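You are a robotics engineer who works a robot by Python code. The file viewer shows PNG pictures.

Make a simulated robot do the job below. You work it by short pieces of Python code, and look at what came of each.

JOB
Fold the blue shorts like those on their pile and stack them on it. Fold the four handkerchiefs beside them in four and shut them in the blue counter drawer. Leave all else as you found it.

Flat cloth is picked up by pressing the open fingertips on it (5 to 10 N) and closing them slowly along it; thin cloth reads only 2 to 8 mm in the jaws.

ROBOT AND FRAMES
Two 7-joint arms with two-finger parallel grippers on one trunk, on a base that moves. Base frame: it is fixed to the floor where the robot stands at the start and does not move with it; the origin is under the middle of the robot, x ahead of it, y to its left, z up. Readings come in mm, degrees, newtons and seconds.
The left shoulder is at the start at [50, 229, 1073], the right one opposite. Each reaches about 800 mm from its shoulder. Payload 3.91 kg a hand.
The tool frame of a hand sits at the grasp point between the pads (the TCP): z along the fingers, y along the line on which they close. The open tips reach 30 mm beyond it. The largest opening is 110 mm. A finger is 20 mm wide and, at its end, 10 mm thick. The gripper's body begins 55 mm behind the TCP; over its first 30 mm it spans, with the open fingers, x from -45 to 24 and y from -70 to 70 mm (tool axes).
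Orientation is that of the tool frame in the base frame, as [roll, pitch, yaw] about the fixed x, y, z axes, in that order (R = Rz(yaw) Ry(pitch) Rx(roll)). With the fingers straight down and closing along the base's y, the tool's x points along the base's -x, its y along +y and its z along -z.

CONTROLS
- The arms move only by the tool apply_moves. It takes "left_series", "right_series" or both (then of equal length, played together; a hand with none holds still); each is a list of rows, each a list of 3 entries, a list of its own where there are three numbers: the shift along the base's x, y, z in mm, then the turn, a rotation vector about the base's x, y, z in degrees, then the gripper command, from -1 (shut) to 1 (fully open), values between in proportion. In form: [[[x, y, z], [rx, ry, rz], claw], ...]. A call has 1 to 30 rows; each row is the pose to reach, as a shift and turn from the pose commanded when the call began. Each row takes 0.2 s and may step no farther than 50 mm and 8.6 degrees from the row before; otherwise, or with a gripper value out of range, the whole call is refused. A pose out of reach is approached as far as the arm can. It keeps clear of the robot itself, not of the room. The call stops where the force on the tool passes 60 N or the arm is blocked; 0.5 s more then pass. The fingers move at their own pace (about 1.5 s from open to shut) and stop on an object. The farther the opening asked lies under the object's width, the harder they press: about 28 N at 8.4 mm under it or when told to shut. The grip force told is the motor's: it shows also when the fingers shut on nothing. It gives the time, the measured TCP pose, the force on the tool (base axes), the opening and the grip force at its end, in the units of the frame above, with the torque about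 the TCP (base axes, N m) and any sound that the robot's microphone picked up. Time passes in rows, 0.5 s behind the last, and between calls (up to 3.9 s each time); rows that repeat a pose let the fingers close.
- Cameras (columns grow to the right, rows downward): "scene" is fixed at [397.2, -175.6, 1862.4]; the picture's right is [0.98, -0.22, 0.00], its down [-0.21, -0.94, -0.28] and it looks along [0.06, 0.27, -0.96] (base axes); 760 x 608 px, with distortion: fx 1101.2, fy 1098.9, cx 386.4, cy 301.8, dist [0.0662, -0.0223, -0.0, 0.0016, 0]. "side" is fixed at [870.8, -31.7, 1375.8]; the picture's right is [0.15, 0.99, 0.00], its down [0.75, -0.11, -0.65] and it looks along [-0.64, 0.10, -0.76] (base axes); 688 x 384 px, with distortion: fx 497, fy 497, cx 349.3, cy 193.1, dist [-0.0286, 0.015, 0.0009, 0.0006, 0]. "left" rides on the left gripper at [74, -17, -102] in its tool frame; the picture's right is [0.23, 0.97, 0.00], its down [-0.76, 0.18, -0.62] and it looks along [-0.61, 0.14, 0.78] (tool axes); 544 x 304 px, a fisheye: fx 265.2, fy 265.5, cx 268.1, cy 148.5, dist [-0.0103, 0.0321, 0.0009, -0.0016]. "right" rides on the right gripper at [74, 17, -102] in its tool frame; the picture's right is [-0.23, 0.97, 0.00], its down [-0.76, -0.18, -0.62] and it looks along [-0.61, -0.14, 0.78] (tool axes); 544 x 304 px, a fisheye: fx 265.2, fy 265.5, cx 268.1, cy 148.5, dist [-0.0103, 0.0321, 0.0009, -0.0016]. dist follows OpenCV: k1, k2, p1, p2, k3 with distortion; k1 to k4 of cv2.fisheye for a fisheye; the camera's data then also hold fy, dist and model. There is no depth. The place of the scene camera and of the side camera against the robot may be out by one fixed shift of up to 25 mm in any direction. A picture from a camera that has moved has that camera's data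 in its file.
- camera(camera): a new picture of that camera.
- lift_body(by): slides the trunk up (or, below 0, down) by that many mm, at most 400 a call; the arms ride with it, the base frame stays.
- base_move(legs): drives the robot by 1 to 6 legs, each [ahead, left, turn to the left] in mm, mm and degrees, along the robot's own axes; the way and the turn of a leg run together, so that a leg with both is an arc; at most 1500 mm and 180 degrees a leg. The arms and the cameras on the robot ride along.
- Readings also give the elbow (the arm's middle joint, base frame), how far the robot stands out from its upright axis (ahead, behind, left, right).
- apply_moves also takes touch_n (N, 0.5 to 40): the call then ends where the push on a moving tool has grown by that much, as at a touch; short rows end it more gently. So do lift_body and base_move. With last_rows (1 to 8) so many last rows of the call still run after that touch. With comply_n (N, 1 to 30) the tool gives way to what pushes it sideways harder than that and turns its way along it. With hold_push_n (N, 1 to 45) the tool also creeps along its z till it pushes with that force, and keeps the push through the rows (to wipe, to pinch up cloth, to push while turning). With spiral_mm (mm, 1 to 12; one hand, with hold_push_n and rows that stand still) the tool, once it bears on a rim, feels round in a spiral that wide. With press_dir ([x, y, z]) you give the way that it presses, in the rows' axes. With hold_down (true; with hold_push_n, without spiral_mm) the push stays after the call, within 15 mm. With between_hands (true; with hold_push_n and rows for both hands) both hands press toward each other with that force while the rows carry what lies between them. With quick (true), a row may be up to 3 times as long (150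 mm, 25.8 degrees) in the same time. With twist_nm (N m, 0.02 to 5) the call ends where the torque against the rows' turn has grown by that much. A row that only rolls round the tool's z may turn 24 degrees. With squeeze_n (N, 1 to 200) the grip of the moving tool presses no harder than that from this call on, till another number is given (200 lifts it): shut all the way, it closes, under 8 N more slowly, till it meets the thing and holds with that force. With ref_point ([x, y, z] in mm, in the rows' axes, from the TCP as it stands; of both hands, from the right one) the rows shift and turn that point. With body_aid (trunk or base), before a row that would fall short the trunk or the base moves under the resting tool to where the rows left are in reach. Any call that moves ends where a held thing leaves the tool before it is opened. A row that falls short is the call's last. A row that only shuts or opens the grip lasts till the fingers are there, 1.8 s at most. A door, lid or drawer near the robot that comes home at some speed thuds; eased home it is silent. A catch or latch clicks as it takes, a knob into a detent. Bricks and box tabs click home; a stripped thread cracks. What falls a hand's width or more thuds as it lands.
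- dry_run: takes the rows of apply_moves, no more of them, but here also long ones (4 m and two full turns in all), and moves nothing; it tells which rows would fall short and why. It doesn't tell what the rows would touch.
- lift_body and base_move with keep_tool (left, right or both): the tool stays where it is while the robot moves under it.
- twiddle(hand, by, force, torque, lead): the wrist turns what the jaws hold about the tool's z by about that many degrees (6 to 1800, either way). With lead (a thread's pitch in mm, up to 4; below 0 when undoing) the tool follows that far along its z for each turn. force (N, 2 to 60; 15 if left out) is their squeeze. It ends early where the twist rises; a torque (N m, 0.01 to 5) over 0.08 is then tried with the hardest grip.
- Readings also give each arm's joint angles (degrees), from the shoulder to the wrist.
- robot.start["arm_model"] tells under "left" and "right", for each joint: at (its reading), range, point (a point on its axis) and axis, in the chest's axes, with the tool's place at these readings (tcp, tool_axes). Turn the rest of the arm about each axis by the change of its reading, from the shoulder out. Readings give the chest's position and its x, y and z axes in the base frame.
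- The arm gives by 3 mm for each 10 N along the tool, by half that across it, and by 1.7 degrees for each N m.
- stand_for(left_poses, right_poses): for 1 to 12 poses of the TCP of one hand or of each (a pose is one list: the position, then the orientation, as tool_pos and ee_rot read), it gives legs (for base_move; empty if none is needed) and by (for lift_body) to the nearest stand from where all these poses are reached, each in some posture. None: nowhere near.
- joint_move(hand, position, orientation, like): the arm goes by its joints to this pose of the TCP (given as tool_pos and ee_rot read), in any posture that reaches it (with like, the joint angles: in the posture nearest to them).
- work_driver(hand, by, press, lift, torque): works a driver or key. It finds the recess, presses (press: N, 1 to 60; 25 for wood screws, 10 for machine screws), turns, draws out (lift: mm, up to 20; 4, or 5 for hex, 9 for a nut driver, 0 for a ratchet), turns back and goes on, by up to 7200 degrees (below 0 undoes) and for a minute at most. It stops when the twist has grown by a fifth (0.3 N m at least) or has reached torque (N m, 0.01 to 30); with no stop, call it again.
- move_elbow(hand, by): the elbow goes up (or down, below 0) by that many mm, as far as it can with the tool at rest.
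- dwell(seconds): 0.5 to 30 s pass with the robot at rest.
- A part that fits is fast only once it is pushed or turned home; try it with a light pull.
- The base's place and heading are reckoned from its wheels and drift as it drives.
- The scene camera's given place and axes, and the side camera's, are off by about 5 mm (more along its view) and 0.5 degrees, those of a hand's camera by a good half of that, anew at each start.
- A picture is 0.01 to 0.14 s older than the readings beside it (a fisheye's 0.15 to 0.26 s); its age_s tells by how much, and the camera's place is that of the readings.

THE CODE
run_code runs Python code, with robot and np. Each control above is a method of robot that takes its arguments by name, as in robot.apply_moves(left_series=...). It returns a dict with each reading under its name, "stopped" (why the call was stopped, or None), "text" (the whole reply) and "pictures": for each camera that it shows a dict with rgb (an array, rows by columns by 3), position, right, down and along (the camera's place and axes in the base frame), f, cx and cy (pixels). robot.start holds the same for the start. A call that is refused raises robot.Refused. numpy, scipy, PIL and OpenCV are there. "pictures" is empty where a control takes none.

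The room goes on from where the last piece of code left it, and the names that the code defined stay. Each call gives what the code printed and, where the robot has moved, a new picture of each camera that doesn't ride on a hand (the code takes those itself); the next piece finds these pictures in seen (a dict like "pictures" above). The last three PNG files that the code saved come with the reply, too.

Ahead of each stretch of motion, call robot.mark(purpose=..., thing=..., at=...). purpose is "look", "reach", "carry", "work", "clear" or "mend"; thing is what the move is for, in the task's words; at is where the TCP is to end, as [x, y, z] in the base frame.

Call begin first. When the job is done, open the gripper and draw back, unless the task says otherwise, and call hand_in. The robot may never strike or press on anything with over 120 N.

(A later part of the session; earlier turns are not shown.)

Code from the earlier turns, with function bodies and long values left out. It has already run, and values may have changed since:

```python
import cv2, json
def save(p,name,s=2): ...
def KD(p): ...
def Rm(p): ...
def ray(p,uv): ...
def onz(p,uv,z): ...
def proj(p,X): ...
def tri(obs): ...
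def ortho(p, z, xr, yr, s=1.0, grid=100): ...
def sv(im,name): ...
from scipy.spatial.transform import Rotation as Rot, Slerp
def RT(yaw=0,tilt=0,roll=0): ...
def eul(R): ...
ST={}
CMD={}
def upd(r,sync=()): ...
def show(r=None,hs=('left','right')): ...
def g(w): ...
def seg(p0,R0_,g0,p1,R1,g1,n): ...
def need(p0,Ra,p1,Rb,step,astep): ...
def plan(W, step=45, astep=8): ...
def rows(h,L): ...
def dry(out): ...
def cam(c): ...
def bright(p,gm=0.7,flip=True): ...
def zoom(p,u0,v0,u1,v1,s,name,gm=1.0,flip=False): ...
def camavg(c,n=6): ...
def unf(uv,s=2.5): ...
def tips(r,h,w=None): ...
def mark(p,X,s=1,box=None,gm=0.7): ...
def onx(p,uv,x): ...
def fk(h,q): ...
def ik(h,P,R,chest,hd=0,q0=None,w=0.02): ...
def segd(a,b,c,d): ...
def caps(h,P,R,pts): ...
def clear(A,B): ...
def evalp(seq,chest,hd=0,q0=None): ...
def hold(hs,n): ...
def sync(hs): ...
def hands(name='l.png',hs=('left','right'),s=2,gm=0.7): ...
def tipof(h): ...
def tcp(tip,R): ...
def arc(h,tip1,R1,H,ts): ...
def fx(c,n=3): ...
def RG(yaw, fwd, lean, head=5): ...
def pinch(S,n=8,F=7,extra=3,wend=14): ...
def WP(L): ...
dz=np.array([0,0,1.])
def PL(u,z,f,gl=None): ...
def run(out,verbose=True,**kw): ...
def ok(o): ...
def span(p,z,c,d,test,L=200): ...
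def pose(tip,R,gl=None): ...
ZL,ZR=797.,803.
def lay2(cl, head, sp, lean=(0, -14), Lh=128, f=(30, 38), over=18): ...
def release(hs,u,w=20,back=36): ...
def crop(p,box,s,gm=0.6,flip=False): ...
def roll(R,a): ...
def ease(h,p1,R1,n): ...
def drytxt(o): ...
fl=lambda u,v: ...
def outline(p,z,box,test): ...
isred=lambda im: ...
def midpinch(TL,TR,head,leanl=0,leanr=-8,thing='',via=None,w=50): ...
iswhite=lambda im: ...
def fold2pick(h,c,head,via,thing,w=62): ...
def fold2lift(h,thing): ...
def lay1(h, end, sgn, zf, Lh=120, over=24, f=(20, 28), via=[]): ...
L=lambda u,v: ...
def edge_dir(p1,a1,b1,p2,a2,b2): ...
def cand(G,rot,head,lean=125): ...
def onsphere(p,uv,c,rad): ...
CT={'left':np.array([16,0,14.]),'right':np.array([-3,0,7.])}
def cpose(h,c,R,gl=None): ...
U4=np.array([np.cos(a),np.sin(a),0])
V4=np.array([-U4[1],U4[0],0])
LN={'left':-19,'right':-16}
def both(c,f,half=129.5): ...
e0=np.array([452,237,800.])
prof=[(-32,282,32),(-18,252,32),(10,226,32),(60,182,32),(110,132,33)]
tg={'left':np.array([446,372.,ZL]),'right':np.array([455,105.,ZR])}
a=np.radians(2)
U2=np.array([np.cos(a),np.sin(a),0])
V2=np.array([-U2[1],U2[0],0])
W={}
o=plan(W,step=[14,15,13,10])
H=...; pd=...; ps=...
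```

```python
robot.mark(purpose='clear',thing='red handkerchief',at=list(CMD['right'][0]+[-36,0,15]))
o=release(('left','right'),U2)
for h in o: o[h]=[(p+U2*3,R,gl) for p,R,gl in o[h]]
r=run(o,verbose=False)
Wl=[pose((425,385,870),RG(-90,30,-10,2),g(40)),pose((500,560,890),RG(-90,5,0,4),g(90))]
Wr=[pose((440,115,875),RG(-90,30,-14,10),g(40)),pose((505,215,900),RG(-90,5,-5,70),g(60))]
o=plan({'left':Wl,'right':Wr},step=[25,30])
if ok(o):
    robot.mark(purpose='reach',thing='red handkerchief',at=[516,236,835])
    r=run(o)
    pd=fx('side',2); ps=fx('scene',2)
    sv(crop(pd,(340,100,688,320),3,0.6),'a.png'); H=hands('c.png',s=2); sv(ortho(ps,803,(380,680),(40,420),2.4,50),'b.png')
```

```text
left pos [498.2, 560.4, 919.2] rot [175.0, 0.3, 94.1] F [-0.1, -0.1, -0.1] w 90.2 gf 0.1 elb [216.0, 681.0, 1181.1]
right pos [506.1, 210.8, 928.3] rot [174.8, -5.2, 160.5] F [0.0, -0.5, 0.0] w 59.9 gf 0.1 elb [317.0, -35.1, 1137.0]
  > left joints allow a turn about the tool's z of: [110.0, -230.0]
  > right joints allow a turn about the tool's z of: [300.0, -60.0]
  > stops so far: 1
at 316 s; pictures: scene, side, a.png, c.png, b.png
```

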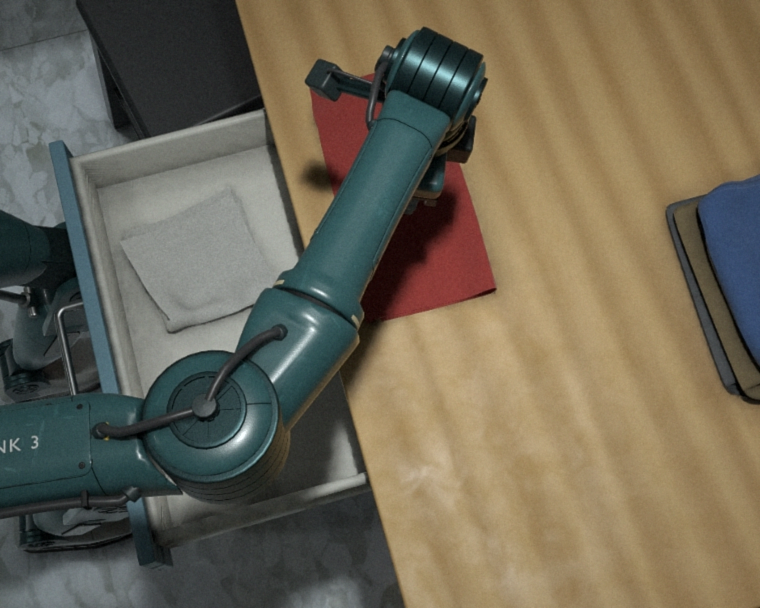

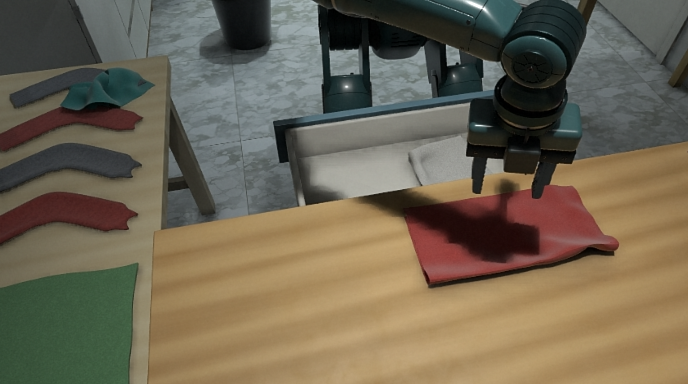

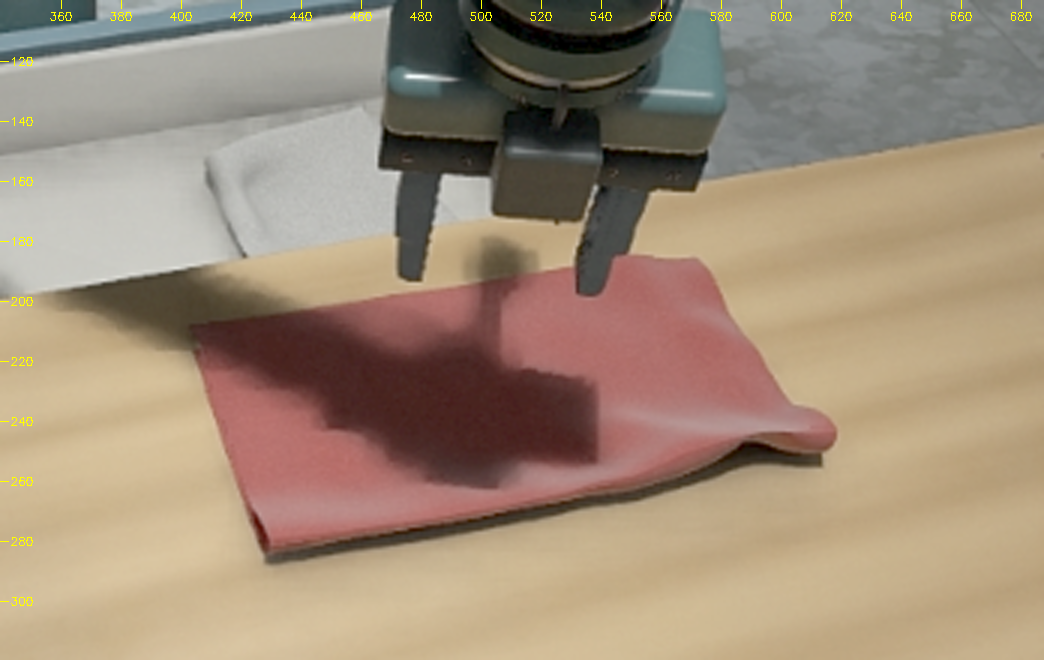

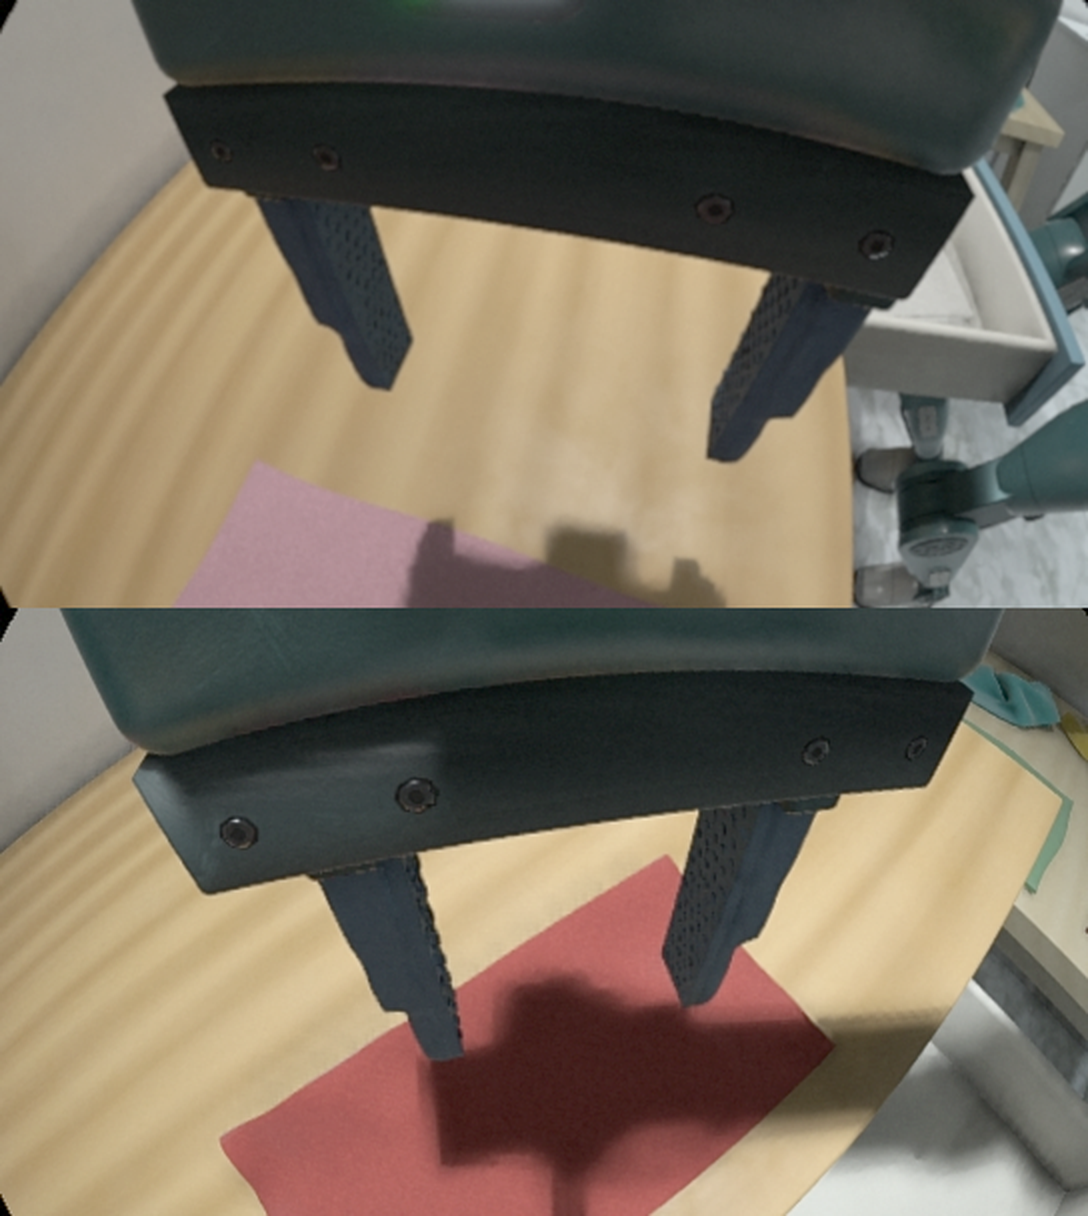

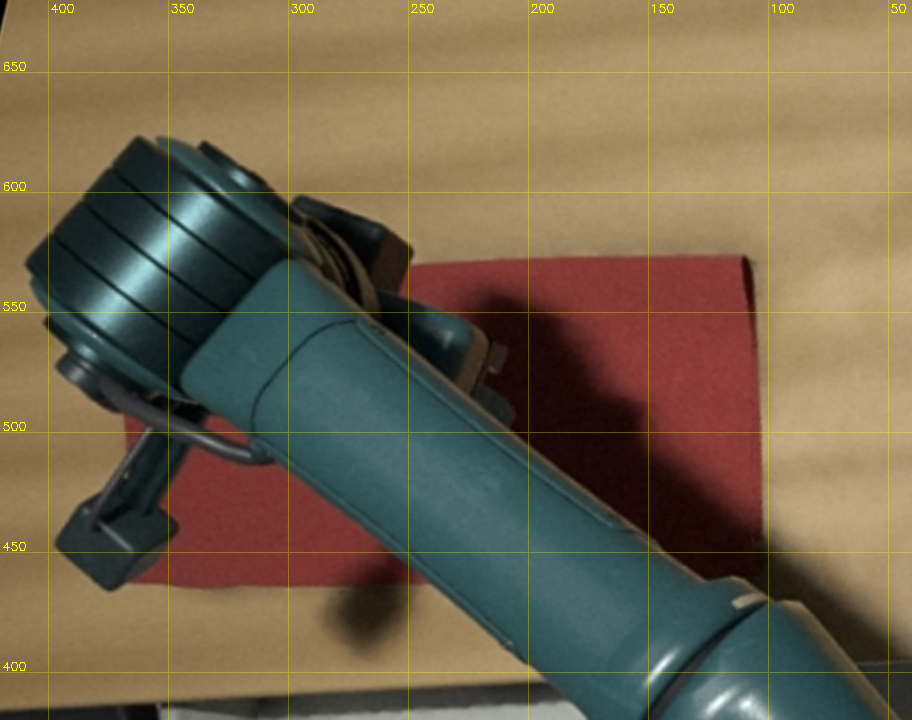

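```python
if fold2pick('right',(513,234.5),1.5,[], 'red handkerchief',w=66):
    robot.mark(purpose='work',thing='red handkerchief',at=list(CMD['right'][0]))
    r=pinch({'right':np.zeros(3)},n=9,F=7,wend=12)
    pd=fx('side',2); ps=fx('scene',2); pr=camavg('right',2)
    sv(crop(pd,(380,140,660,320),4,0.6),'a.png'); sv(crop(pr,(60,100,500,304),2.5,0.5,True),'c.png')
```

```text
pressed [512.9, 234.5, 833.7] [-0.9, -0.7, 8.0] [0.02, 0.01, 0.0]
right pos [512.5, 233.7, 833.7] rot [180.0, 0.2, -178.5] F [0.3, -1.5, 7.5] w 2.2 gf 28.0 elb [315.0, 17.0, 1090.9]
  > right joints allow a turn about the tool's z of: [300.0, -40.0]
  > stops so far: 1
at 324 s; pictures: scene, side, a.png, c.png
```

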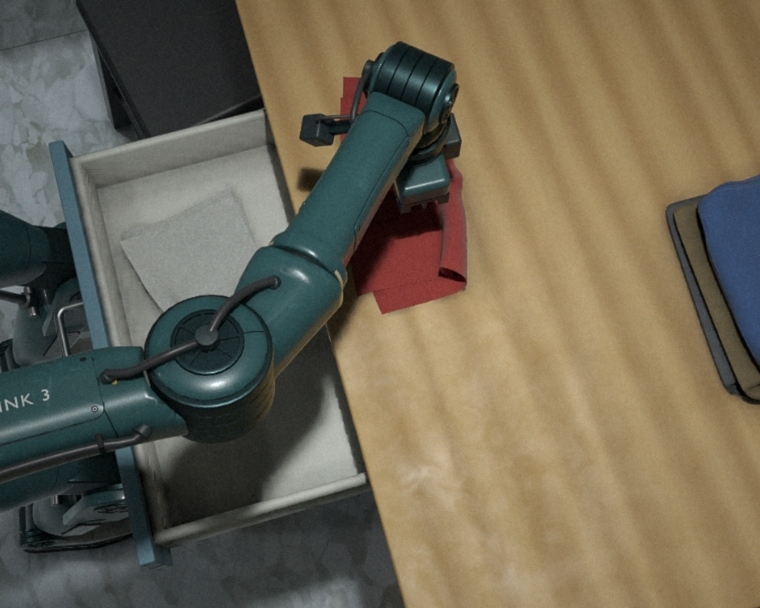

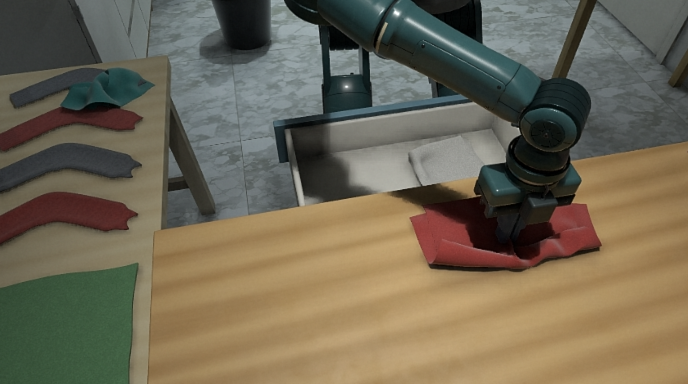

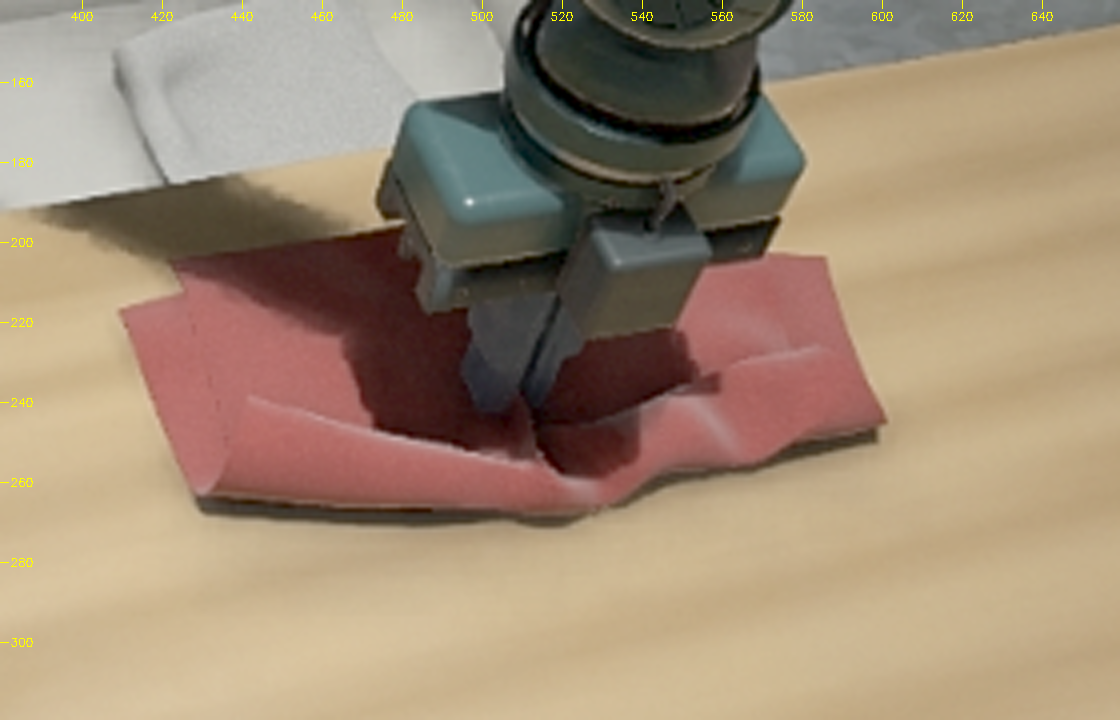

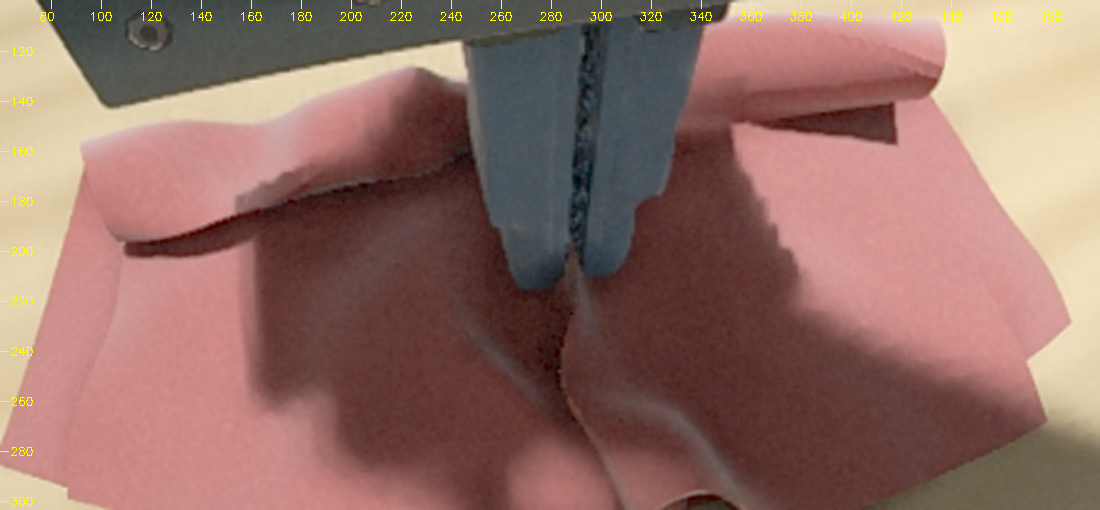

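```python
robot.mark(purpose='mend',thing='red handkerchief',at=list(CMD['right'][0]))
p,R=CMD['right']
o={'right':[(p,R,g(w)) for w in (12,20,28,36,44,52,60,66,66)]}
r=run(o,hold_push_n=5,press_dir=[0,0,-1]); sync(('right',))
pd=fx('side',2); ps=fx('scene',2); pr=camavg('right',2)
sv(crop(pd,(380,140,660,320),4,0.6),'a.png'); sv(crop(pr,(20,80,544,304),2,0.5,True),'c.png')
```

```text
right pos [512.6, 234.0, 833.7] rot [180.0, 0.1, -178.5] F [-1.1, -1.5, 5.9] w 66.1 gf 0.1 elb [314.8, 18.0, 1090.9]
  > right joints allow a turn about the tool's z of: [300.0, -40.0]
  > stops so far: 1
at 328 s; pictures: scene, side, a.png, c.png
```

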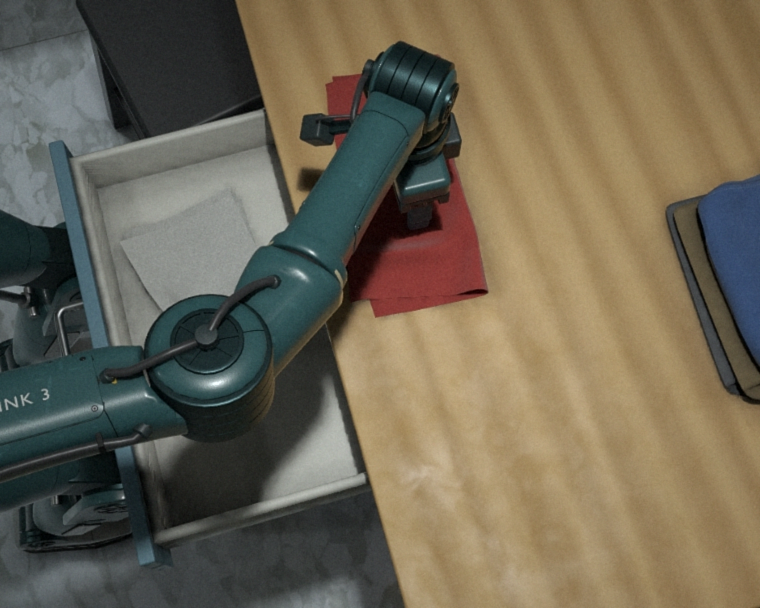

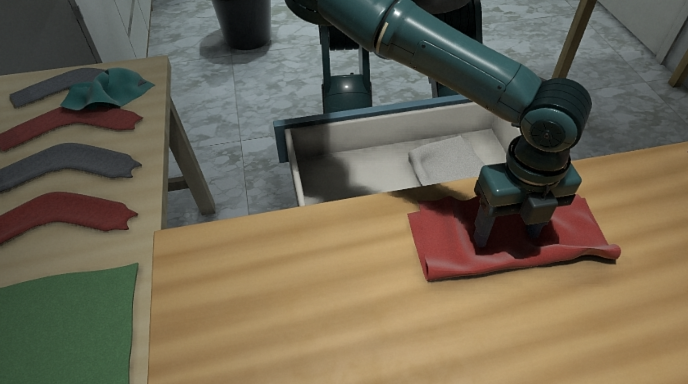

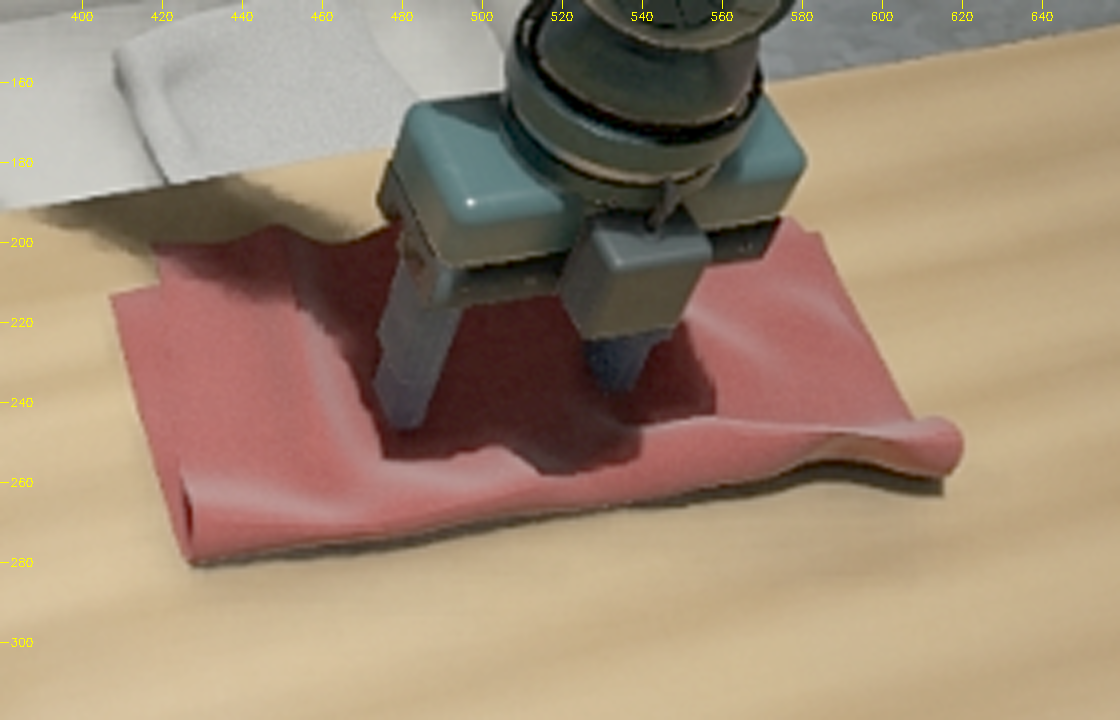

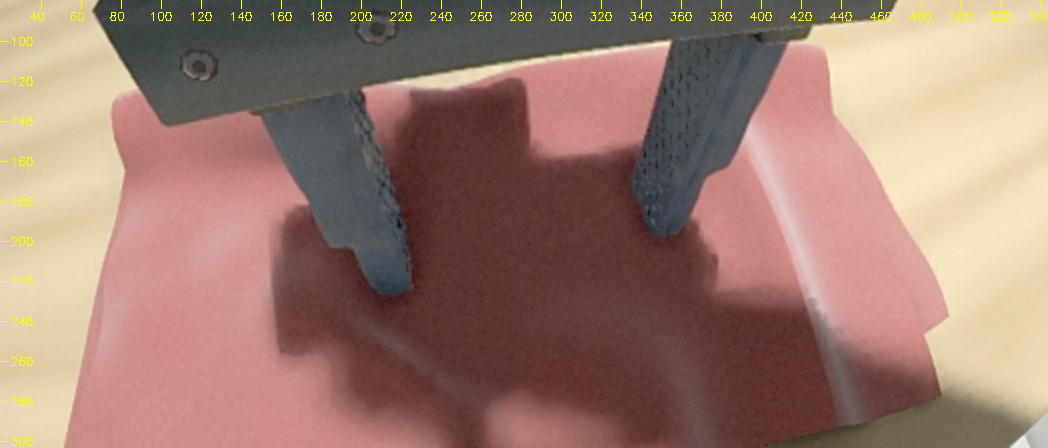

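```python
for n,uv in dict(botNR=(407,213.5),topNR=(417.5,200.5),step=(419,211),FR=(428,281),botNL=(585,198),topNL=(577,194),topR_mid=(424,255)).items(): print(n,onz(pd,uv,803))
for n,uv in dict(botNR=(375,316),step=(371,300),FR=(487,292),botNL=(333,76),topNL=(327,83)).items(): print(n,onz(ps,uv,803))
sv(ortho(fx('scene',4),803,(400,620),(60,400),3,50),'b.png'); sv(ortho(fx('side',4),803,(400,620),(60,400),3,50),'a.png')
```

```text
botNR [[451.5 108.2 803. ]]
topNR [[430.4 128.8 803. ]]
step [[449.7 126.3 803. ]]
FR [[563.  110.3 803. ]]
botNL [[462.7 373.9 803. ]]
topNL [[453.7 365.6 803. ]]
topR_mid [[523.6 114.9 803. ]]
botNR [[450.2 108.7 803. ]]
step [[449.9 125.7 803. ]]
FR [[563.9 108.3 803. ]]
botNL [[464.4 374.1 803. ]]
topNL [[456.5 367.6 803. ]]
at 328 s; pictures: b.png, a.png
```

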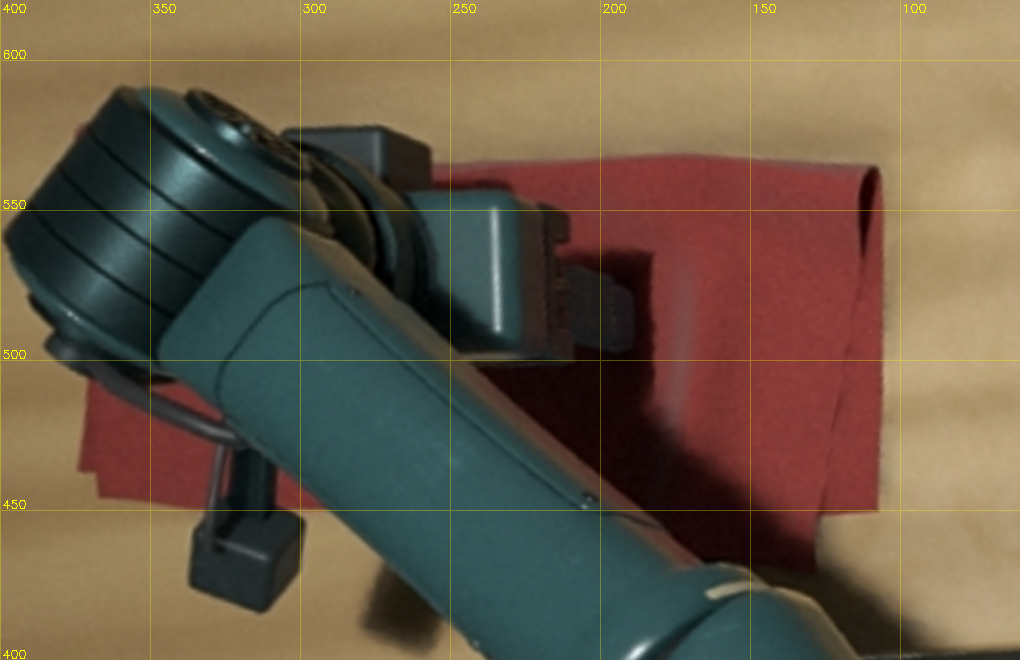

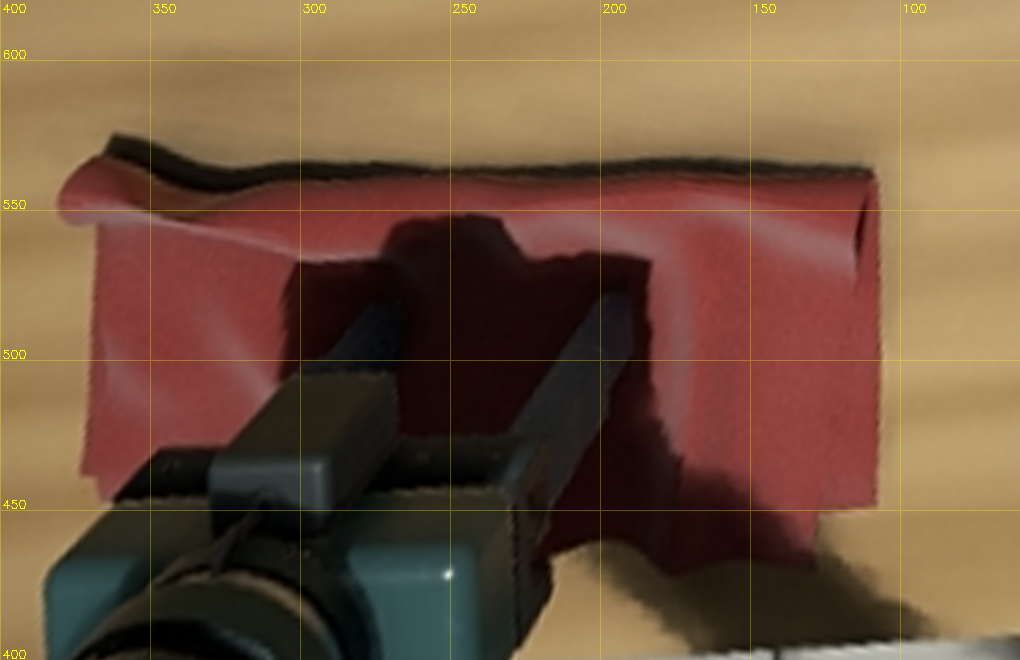

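```python
p,R=CMD['right']; R1=Rot.from_euler('z',3,degrees=True)*R
o={'right':[(p+np.array([10,-2,0])*t,Rot.from_euler('z',3*t,degrees=True)*R,g(66)) for t in(.25,.5,.75,1)]}
r=run(o,verbose=False,hold_push_n=4,press_dir=[0,0,-1]); sync(('right',))
robot.mark(purpose='reach',thing='red handkerchief',at=[506,139,850])
r=run(plan({'right':[pose((522,228,828),R1,g(60)),pose((507,150,838),RT(0,0,0),g(50))]},step=[13,28]))
pd=fx('side',3); ps=fx('scene',3); pr=camavg('right',2)
sv(ortho(pd,803,(400,620),(60,400),3,50),'a.png'); sv(ortho(pr,804,(400,620),(60,400),3,50),'b.png'); sv(crop(pd,(380,140,660,320),4,0.6),'c.png')
```

```text
right pos [507.1, 149.2, 868.0] rot [179.9, 0.0, -180.0] F [0.1, -0.5, 0.2] w 50.1 gf 0.0 elb [311.1, -71.1, 1115.8]
  > right joints allow a turn about the tool's z of: [300.0, -40.0]
  > stops so far: 1
at 331 s; pictures: scene, side, a.png, b.png, c.png
```

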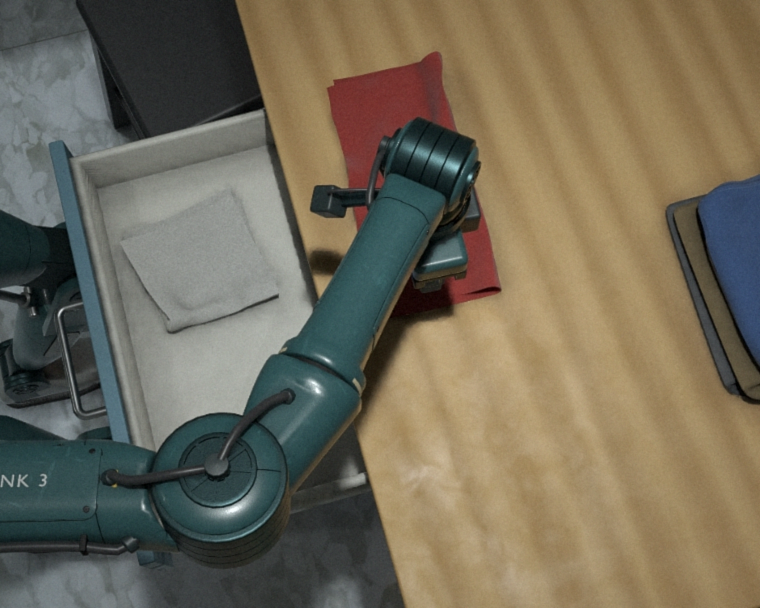

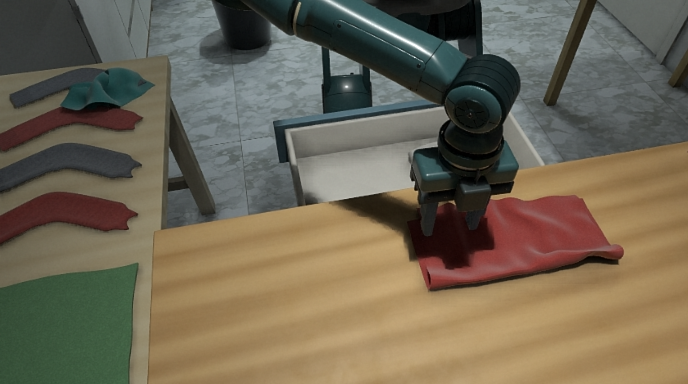

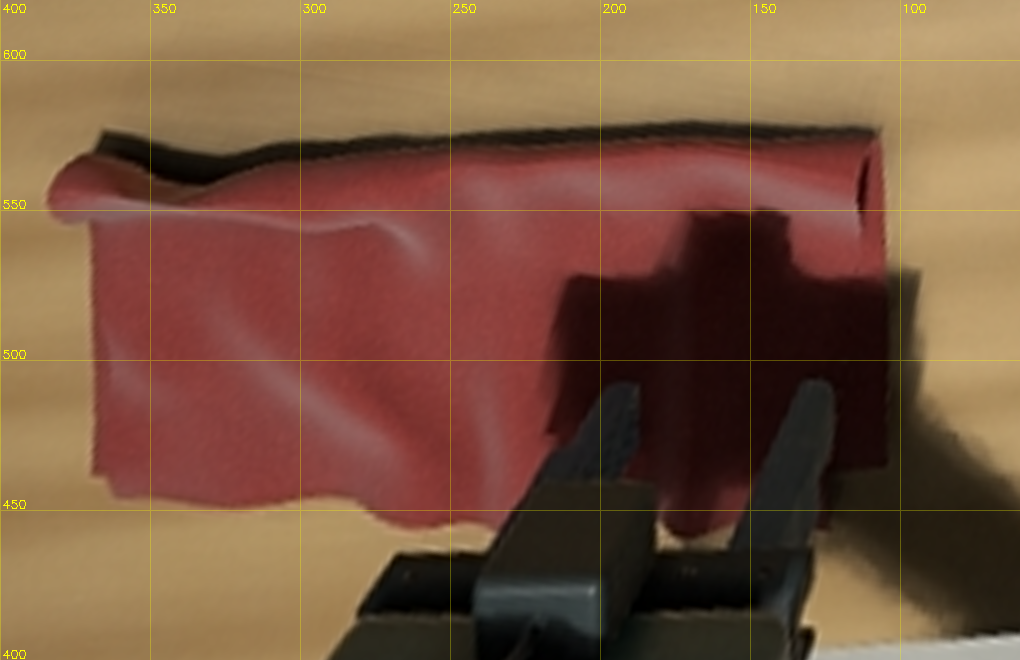

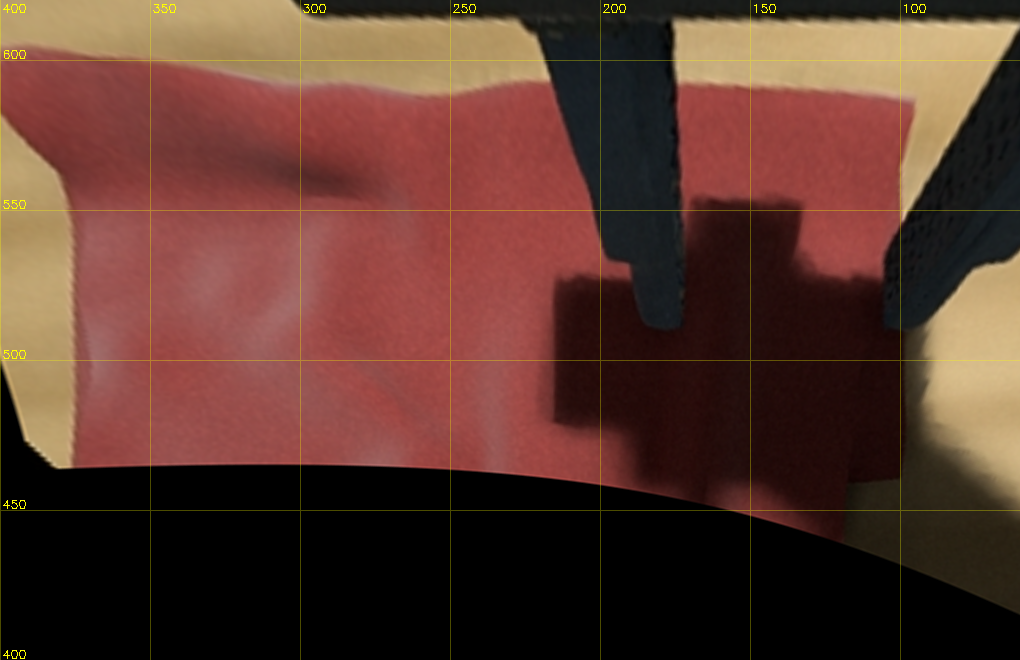

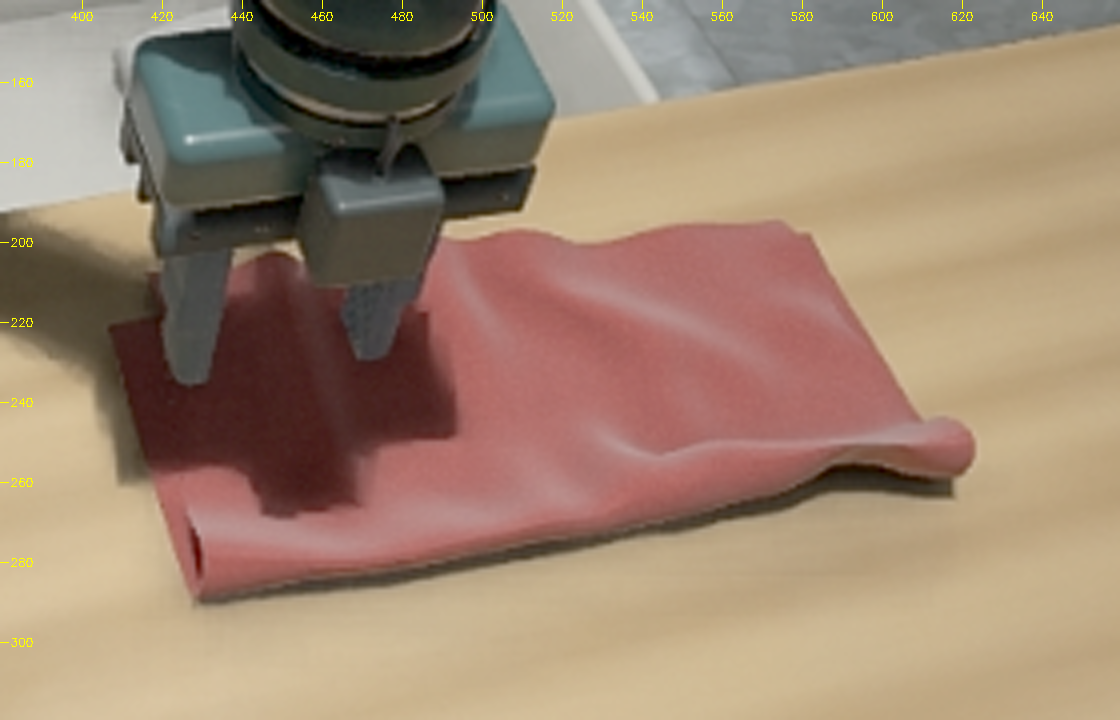

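```python
p,R=CMD['right']; p=np.array(ST['right_tool_pos'])
im=crop(pd,(400,200,490,270),10,0.4)
for sx in(-9,9):
    for sy in(-35,-25,25,35):
        uv=proj(pd,(p+R.apply([sx,sy,30]))[None])[0]; cv2.circle(im,(int((uv[0]-400+.5)*10),int((uv[1]-200+.5)*10)),4,(0,255,0),-1)
sv(im,'a.png')
im=ortho(pd,803,(430,600),(80,200),6,10); sv((255*(im/255.)**0.5).astype(np.uint8),'b.png')
```

```text
at 331 s; pictures: a.png, b.png
```

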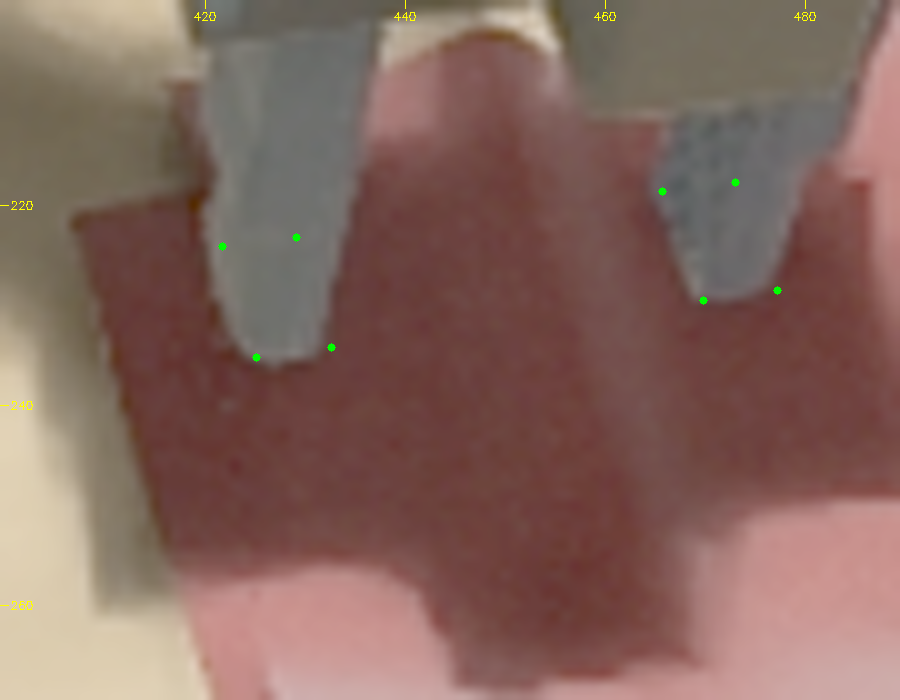

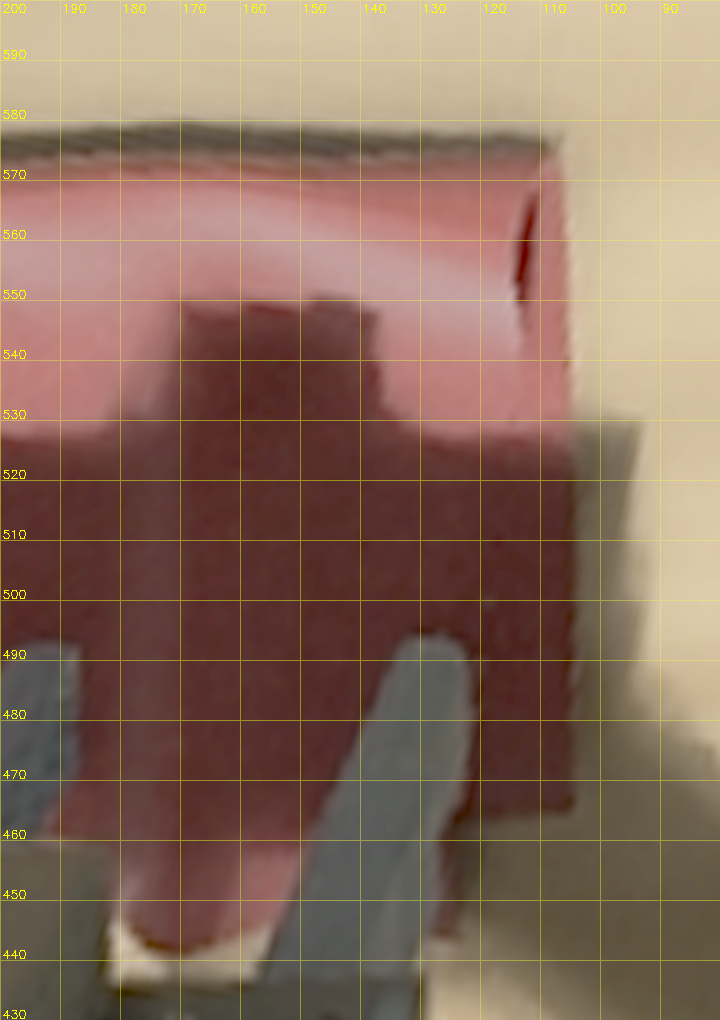

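```python
R=RT(0,0,1.3); T=np.array([514,135.3,ZR])
robot.mark(purpose='reach',thing='red handkerchief',at=list(tcp(T,R)))
r=run(plan({'right':[pose(T+dz*18,R,g(44)),pose(T+dz*8,R)]},step=[12,10]),verbose=False)
r=run(hold(('right',),5),verbose=False,hold_push_n=8,press_dir=[0,0,-1]); sync(('right',))
print('pressed',r['right_tool_pos'],r['right_force'],r['right_moment'],r['right_ee_rot'])
pd=fx('side',2); pr=camavg('right',2)
sv(crop(pd,(380,180,520,310),7,0.4),'a.png'); sv(crop(pr,(160,100,460,304),3.5,0.4,True),'c.png')
```

```text
pressed [513.8, 134.5, 834.1] [-1.3, -0.5, 8.1] [-0.19, 0.05, -0.05] [179.0, 0.0, 179.9]
at 333 s; pictures: scene, side, a.png, c.png
```

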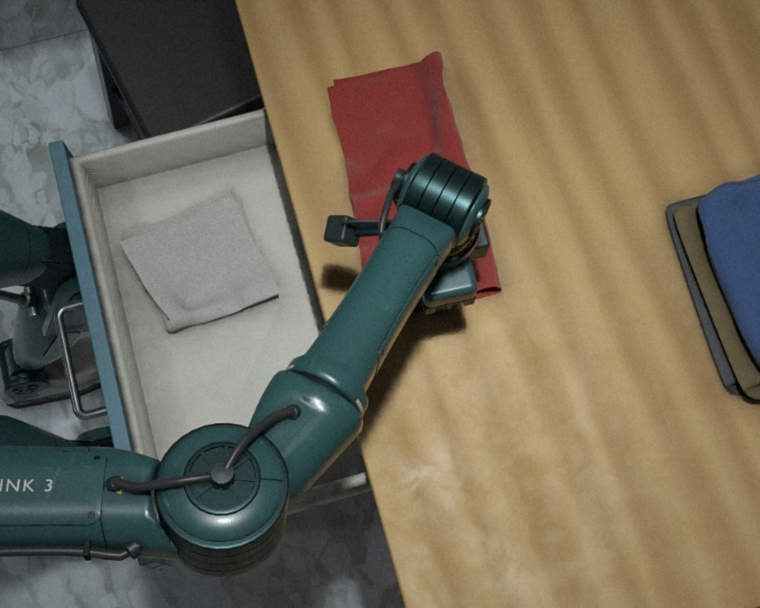

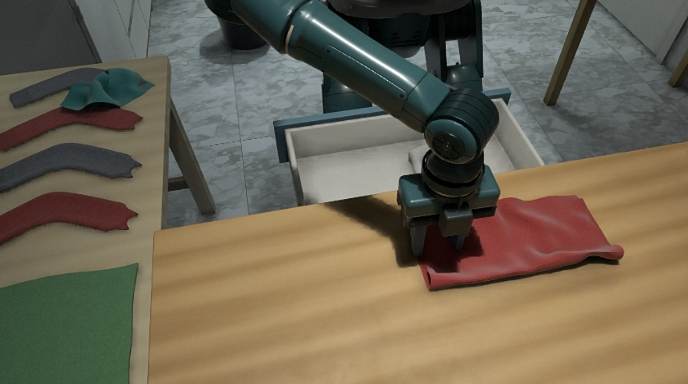

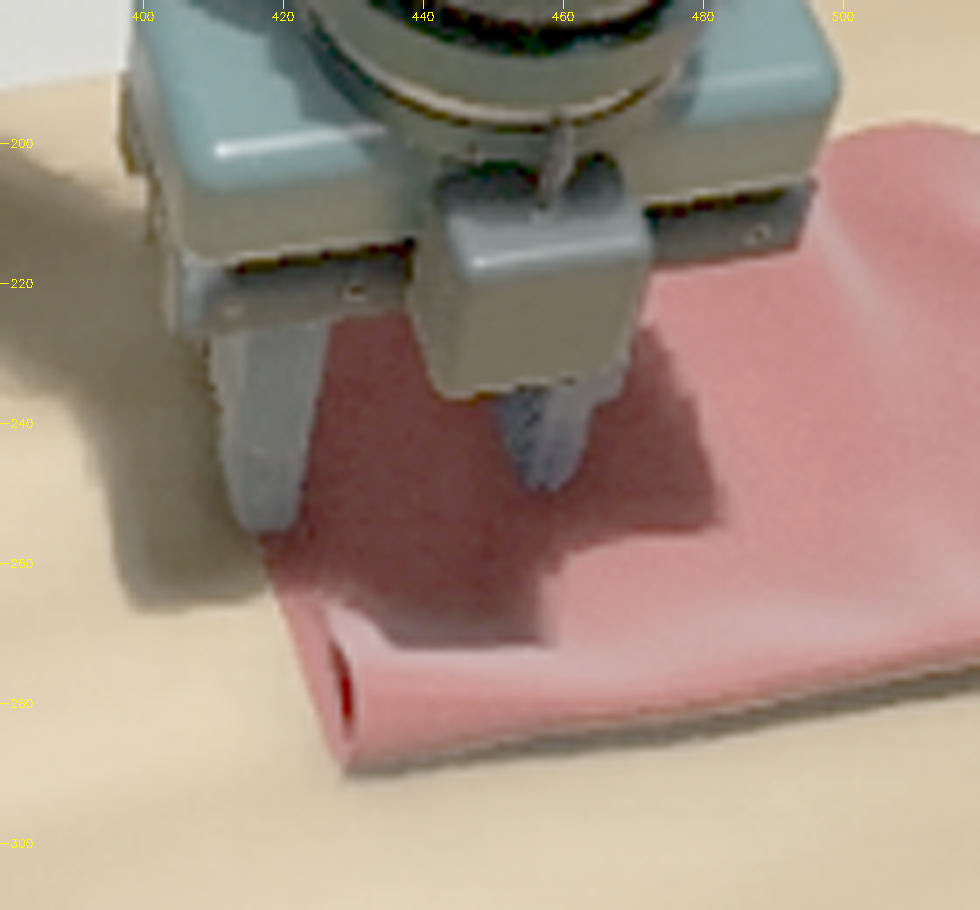

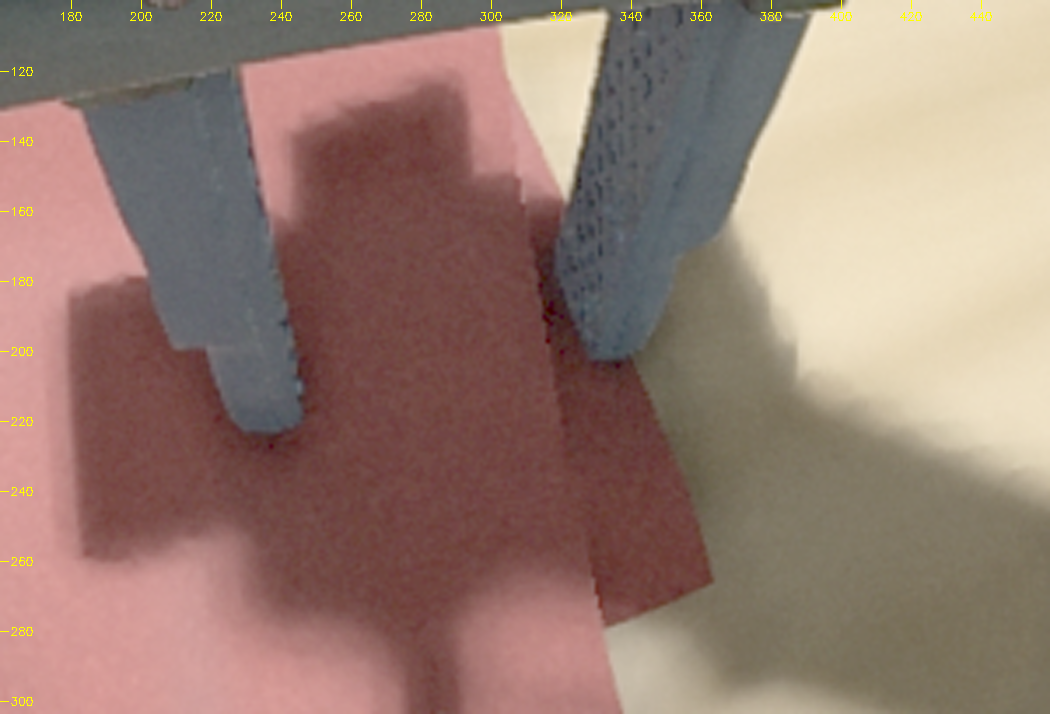

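```python
robot.mark(purpose='work',thing='red handkerchief',at=list(CMD['right'][0]+[0,17,0]))
p,R=CMD['right']; L_=[]
for w in (41,37,32,27,22,17,12):
    th=np.degrees(np.arctan(0.85/(w+10))); L_.append((p+np.array([0,17*(44-w)/39,0]),RT(0,0,th),g(w)))
L_+=[(p+np.array([0,17,0]),RT(0,0,2.4),-1.0)]*3
r=run({'right':L_},hold_push_n=8,press_dir=[0,0,-1]); sync(('right',)); print(r['right_moment'])
pd=fx('side',2); pr=camavg('right',2)
sv(crop(pd,(380,180,520,310),7,0.4),'a.png'); sv(crop(pr,(160,100,460,304),3.5,0.4,True),'c.png')
```

```text
right pos [514.2, 150.5, 833.8] rot [178.0, 0.1, 179.8] F [-0.2, -2.3, 7.6] w 4.2 gf 4.6 elb [309.9, -64.9, 1094.9]
  > right joints allow a turn about the tool's z of: [300.0, -40.0]
  > stops so far: 1
[0.02, 0.03, 0.0]
at 335 s; pictures: scene, side, a.png, c.png
```

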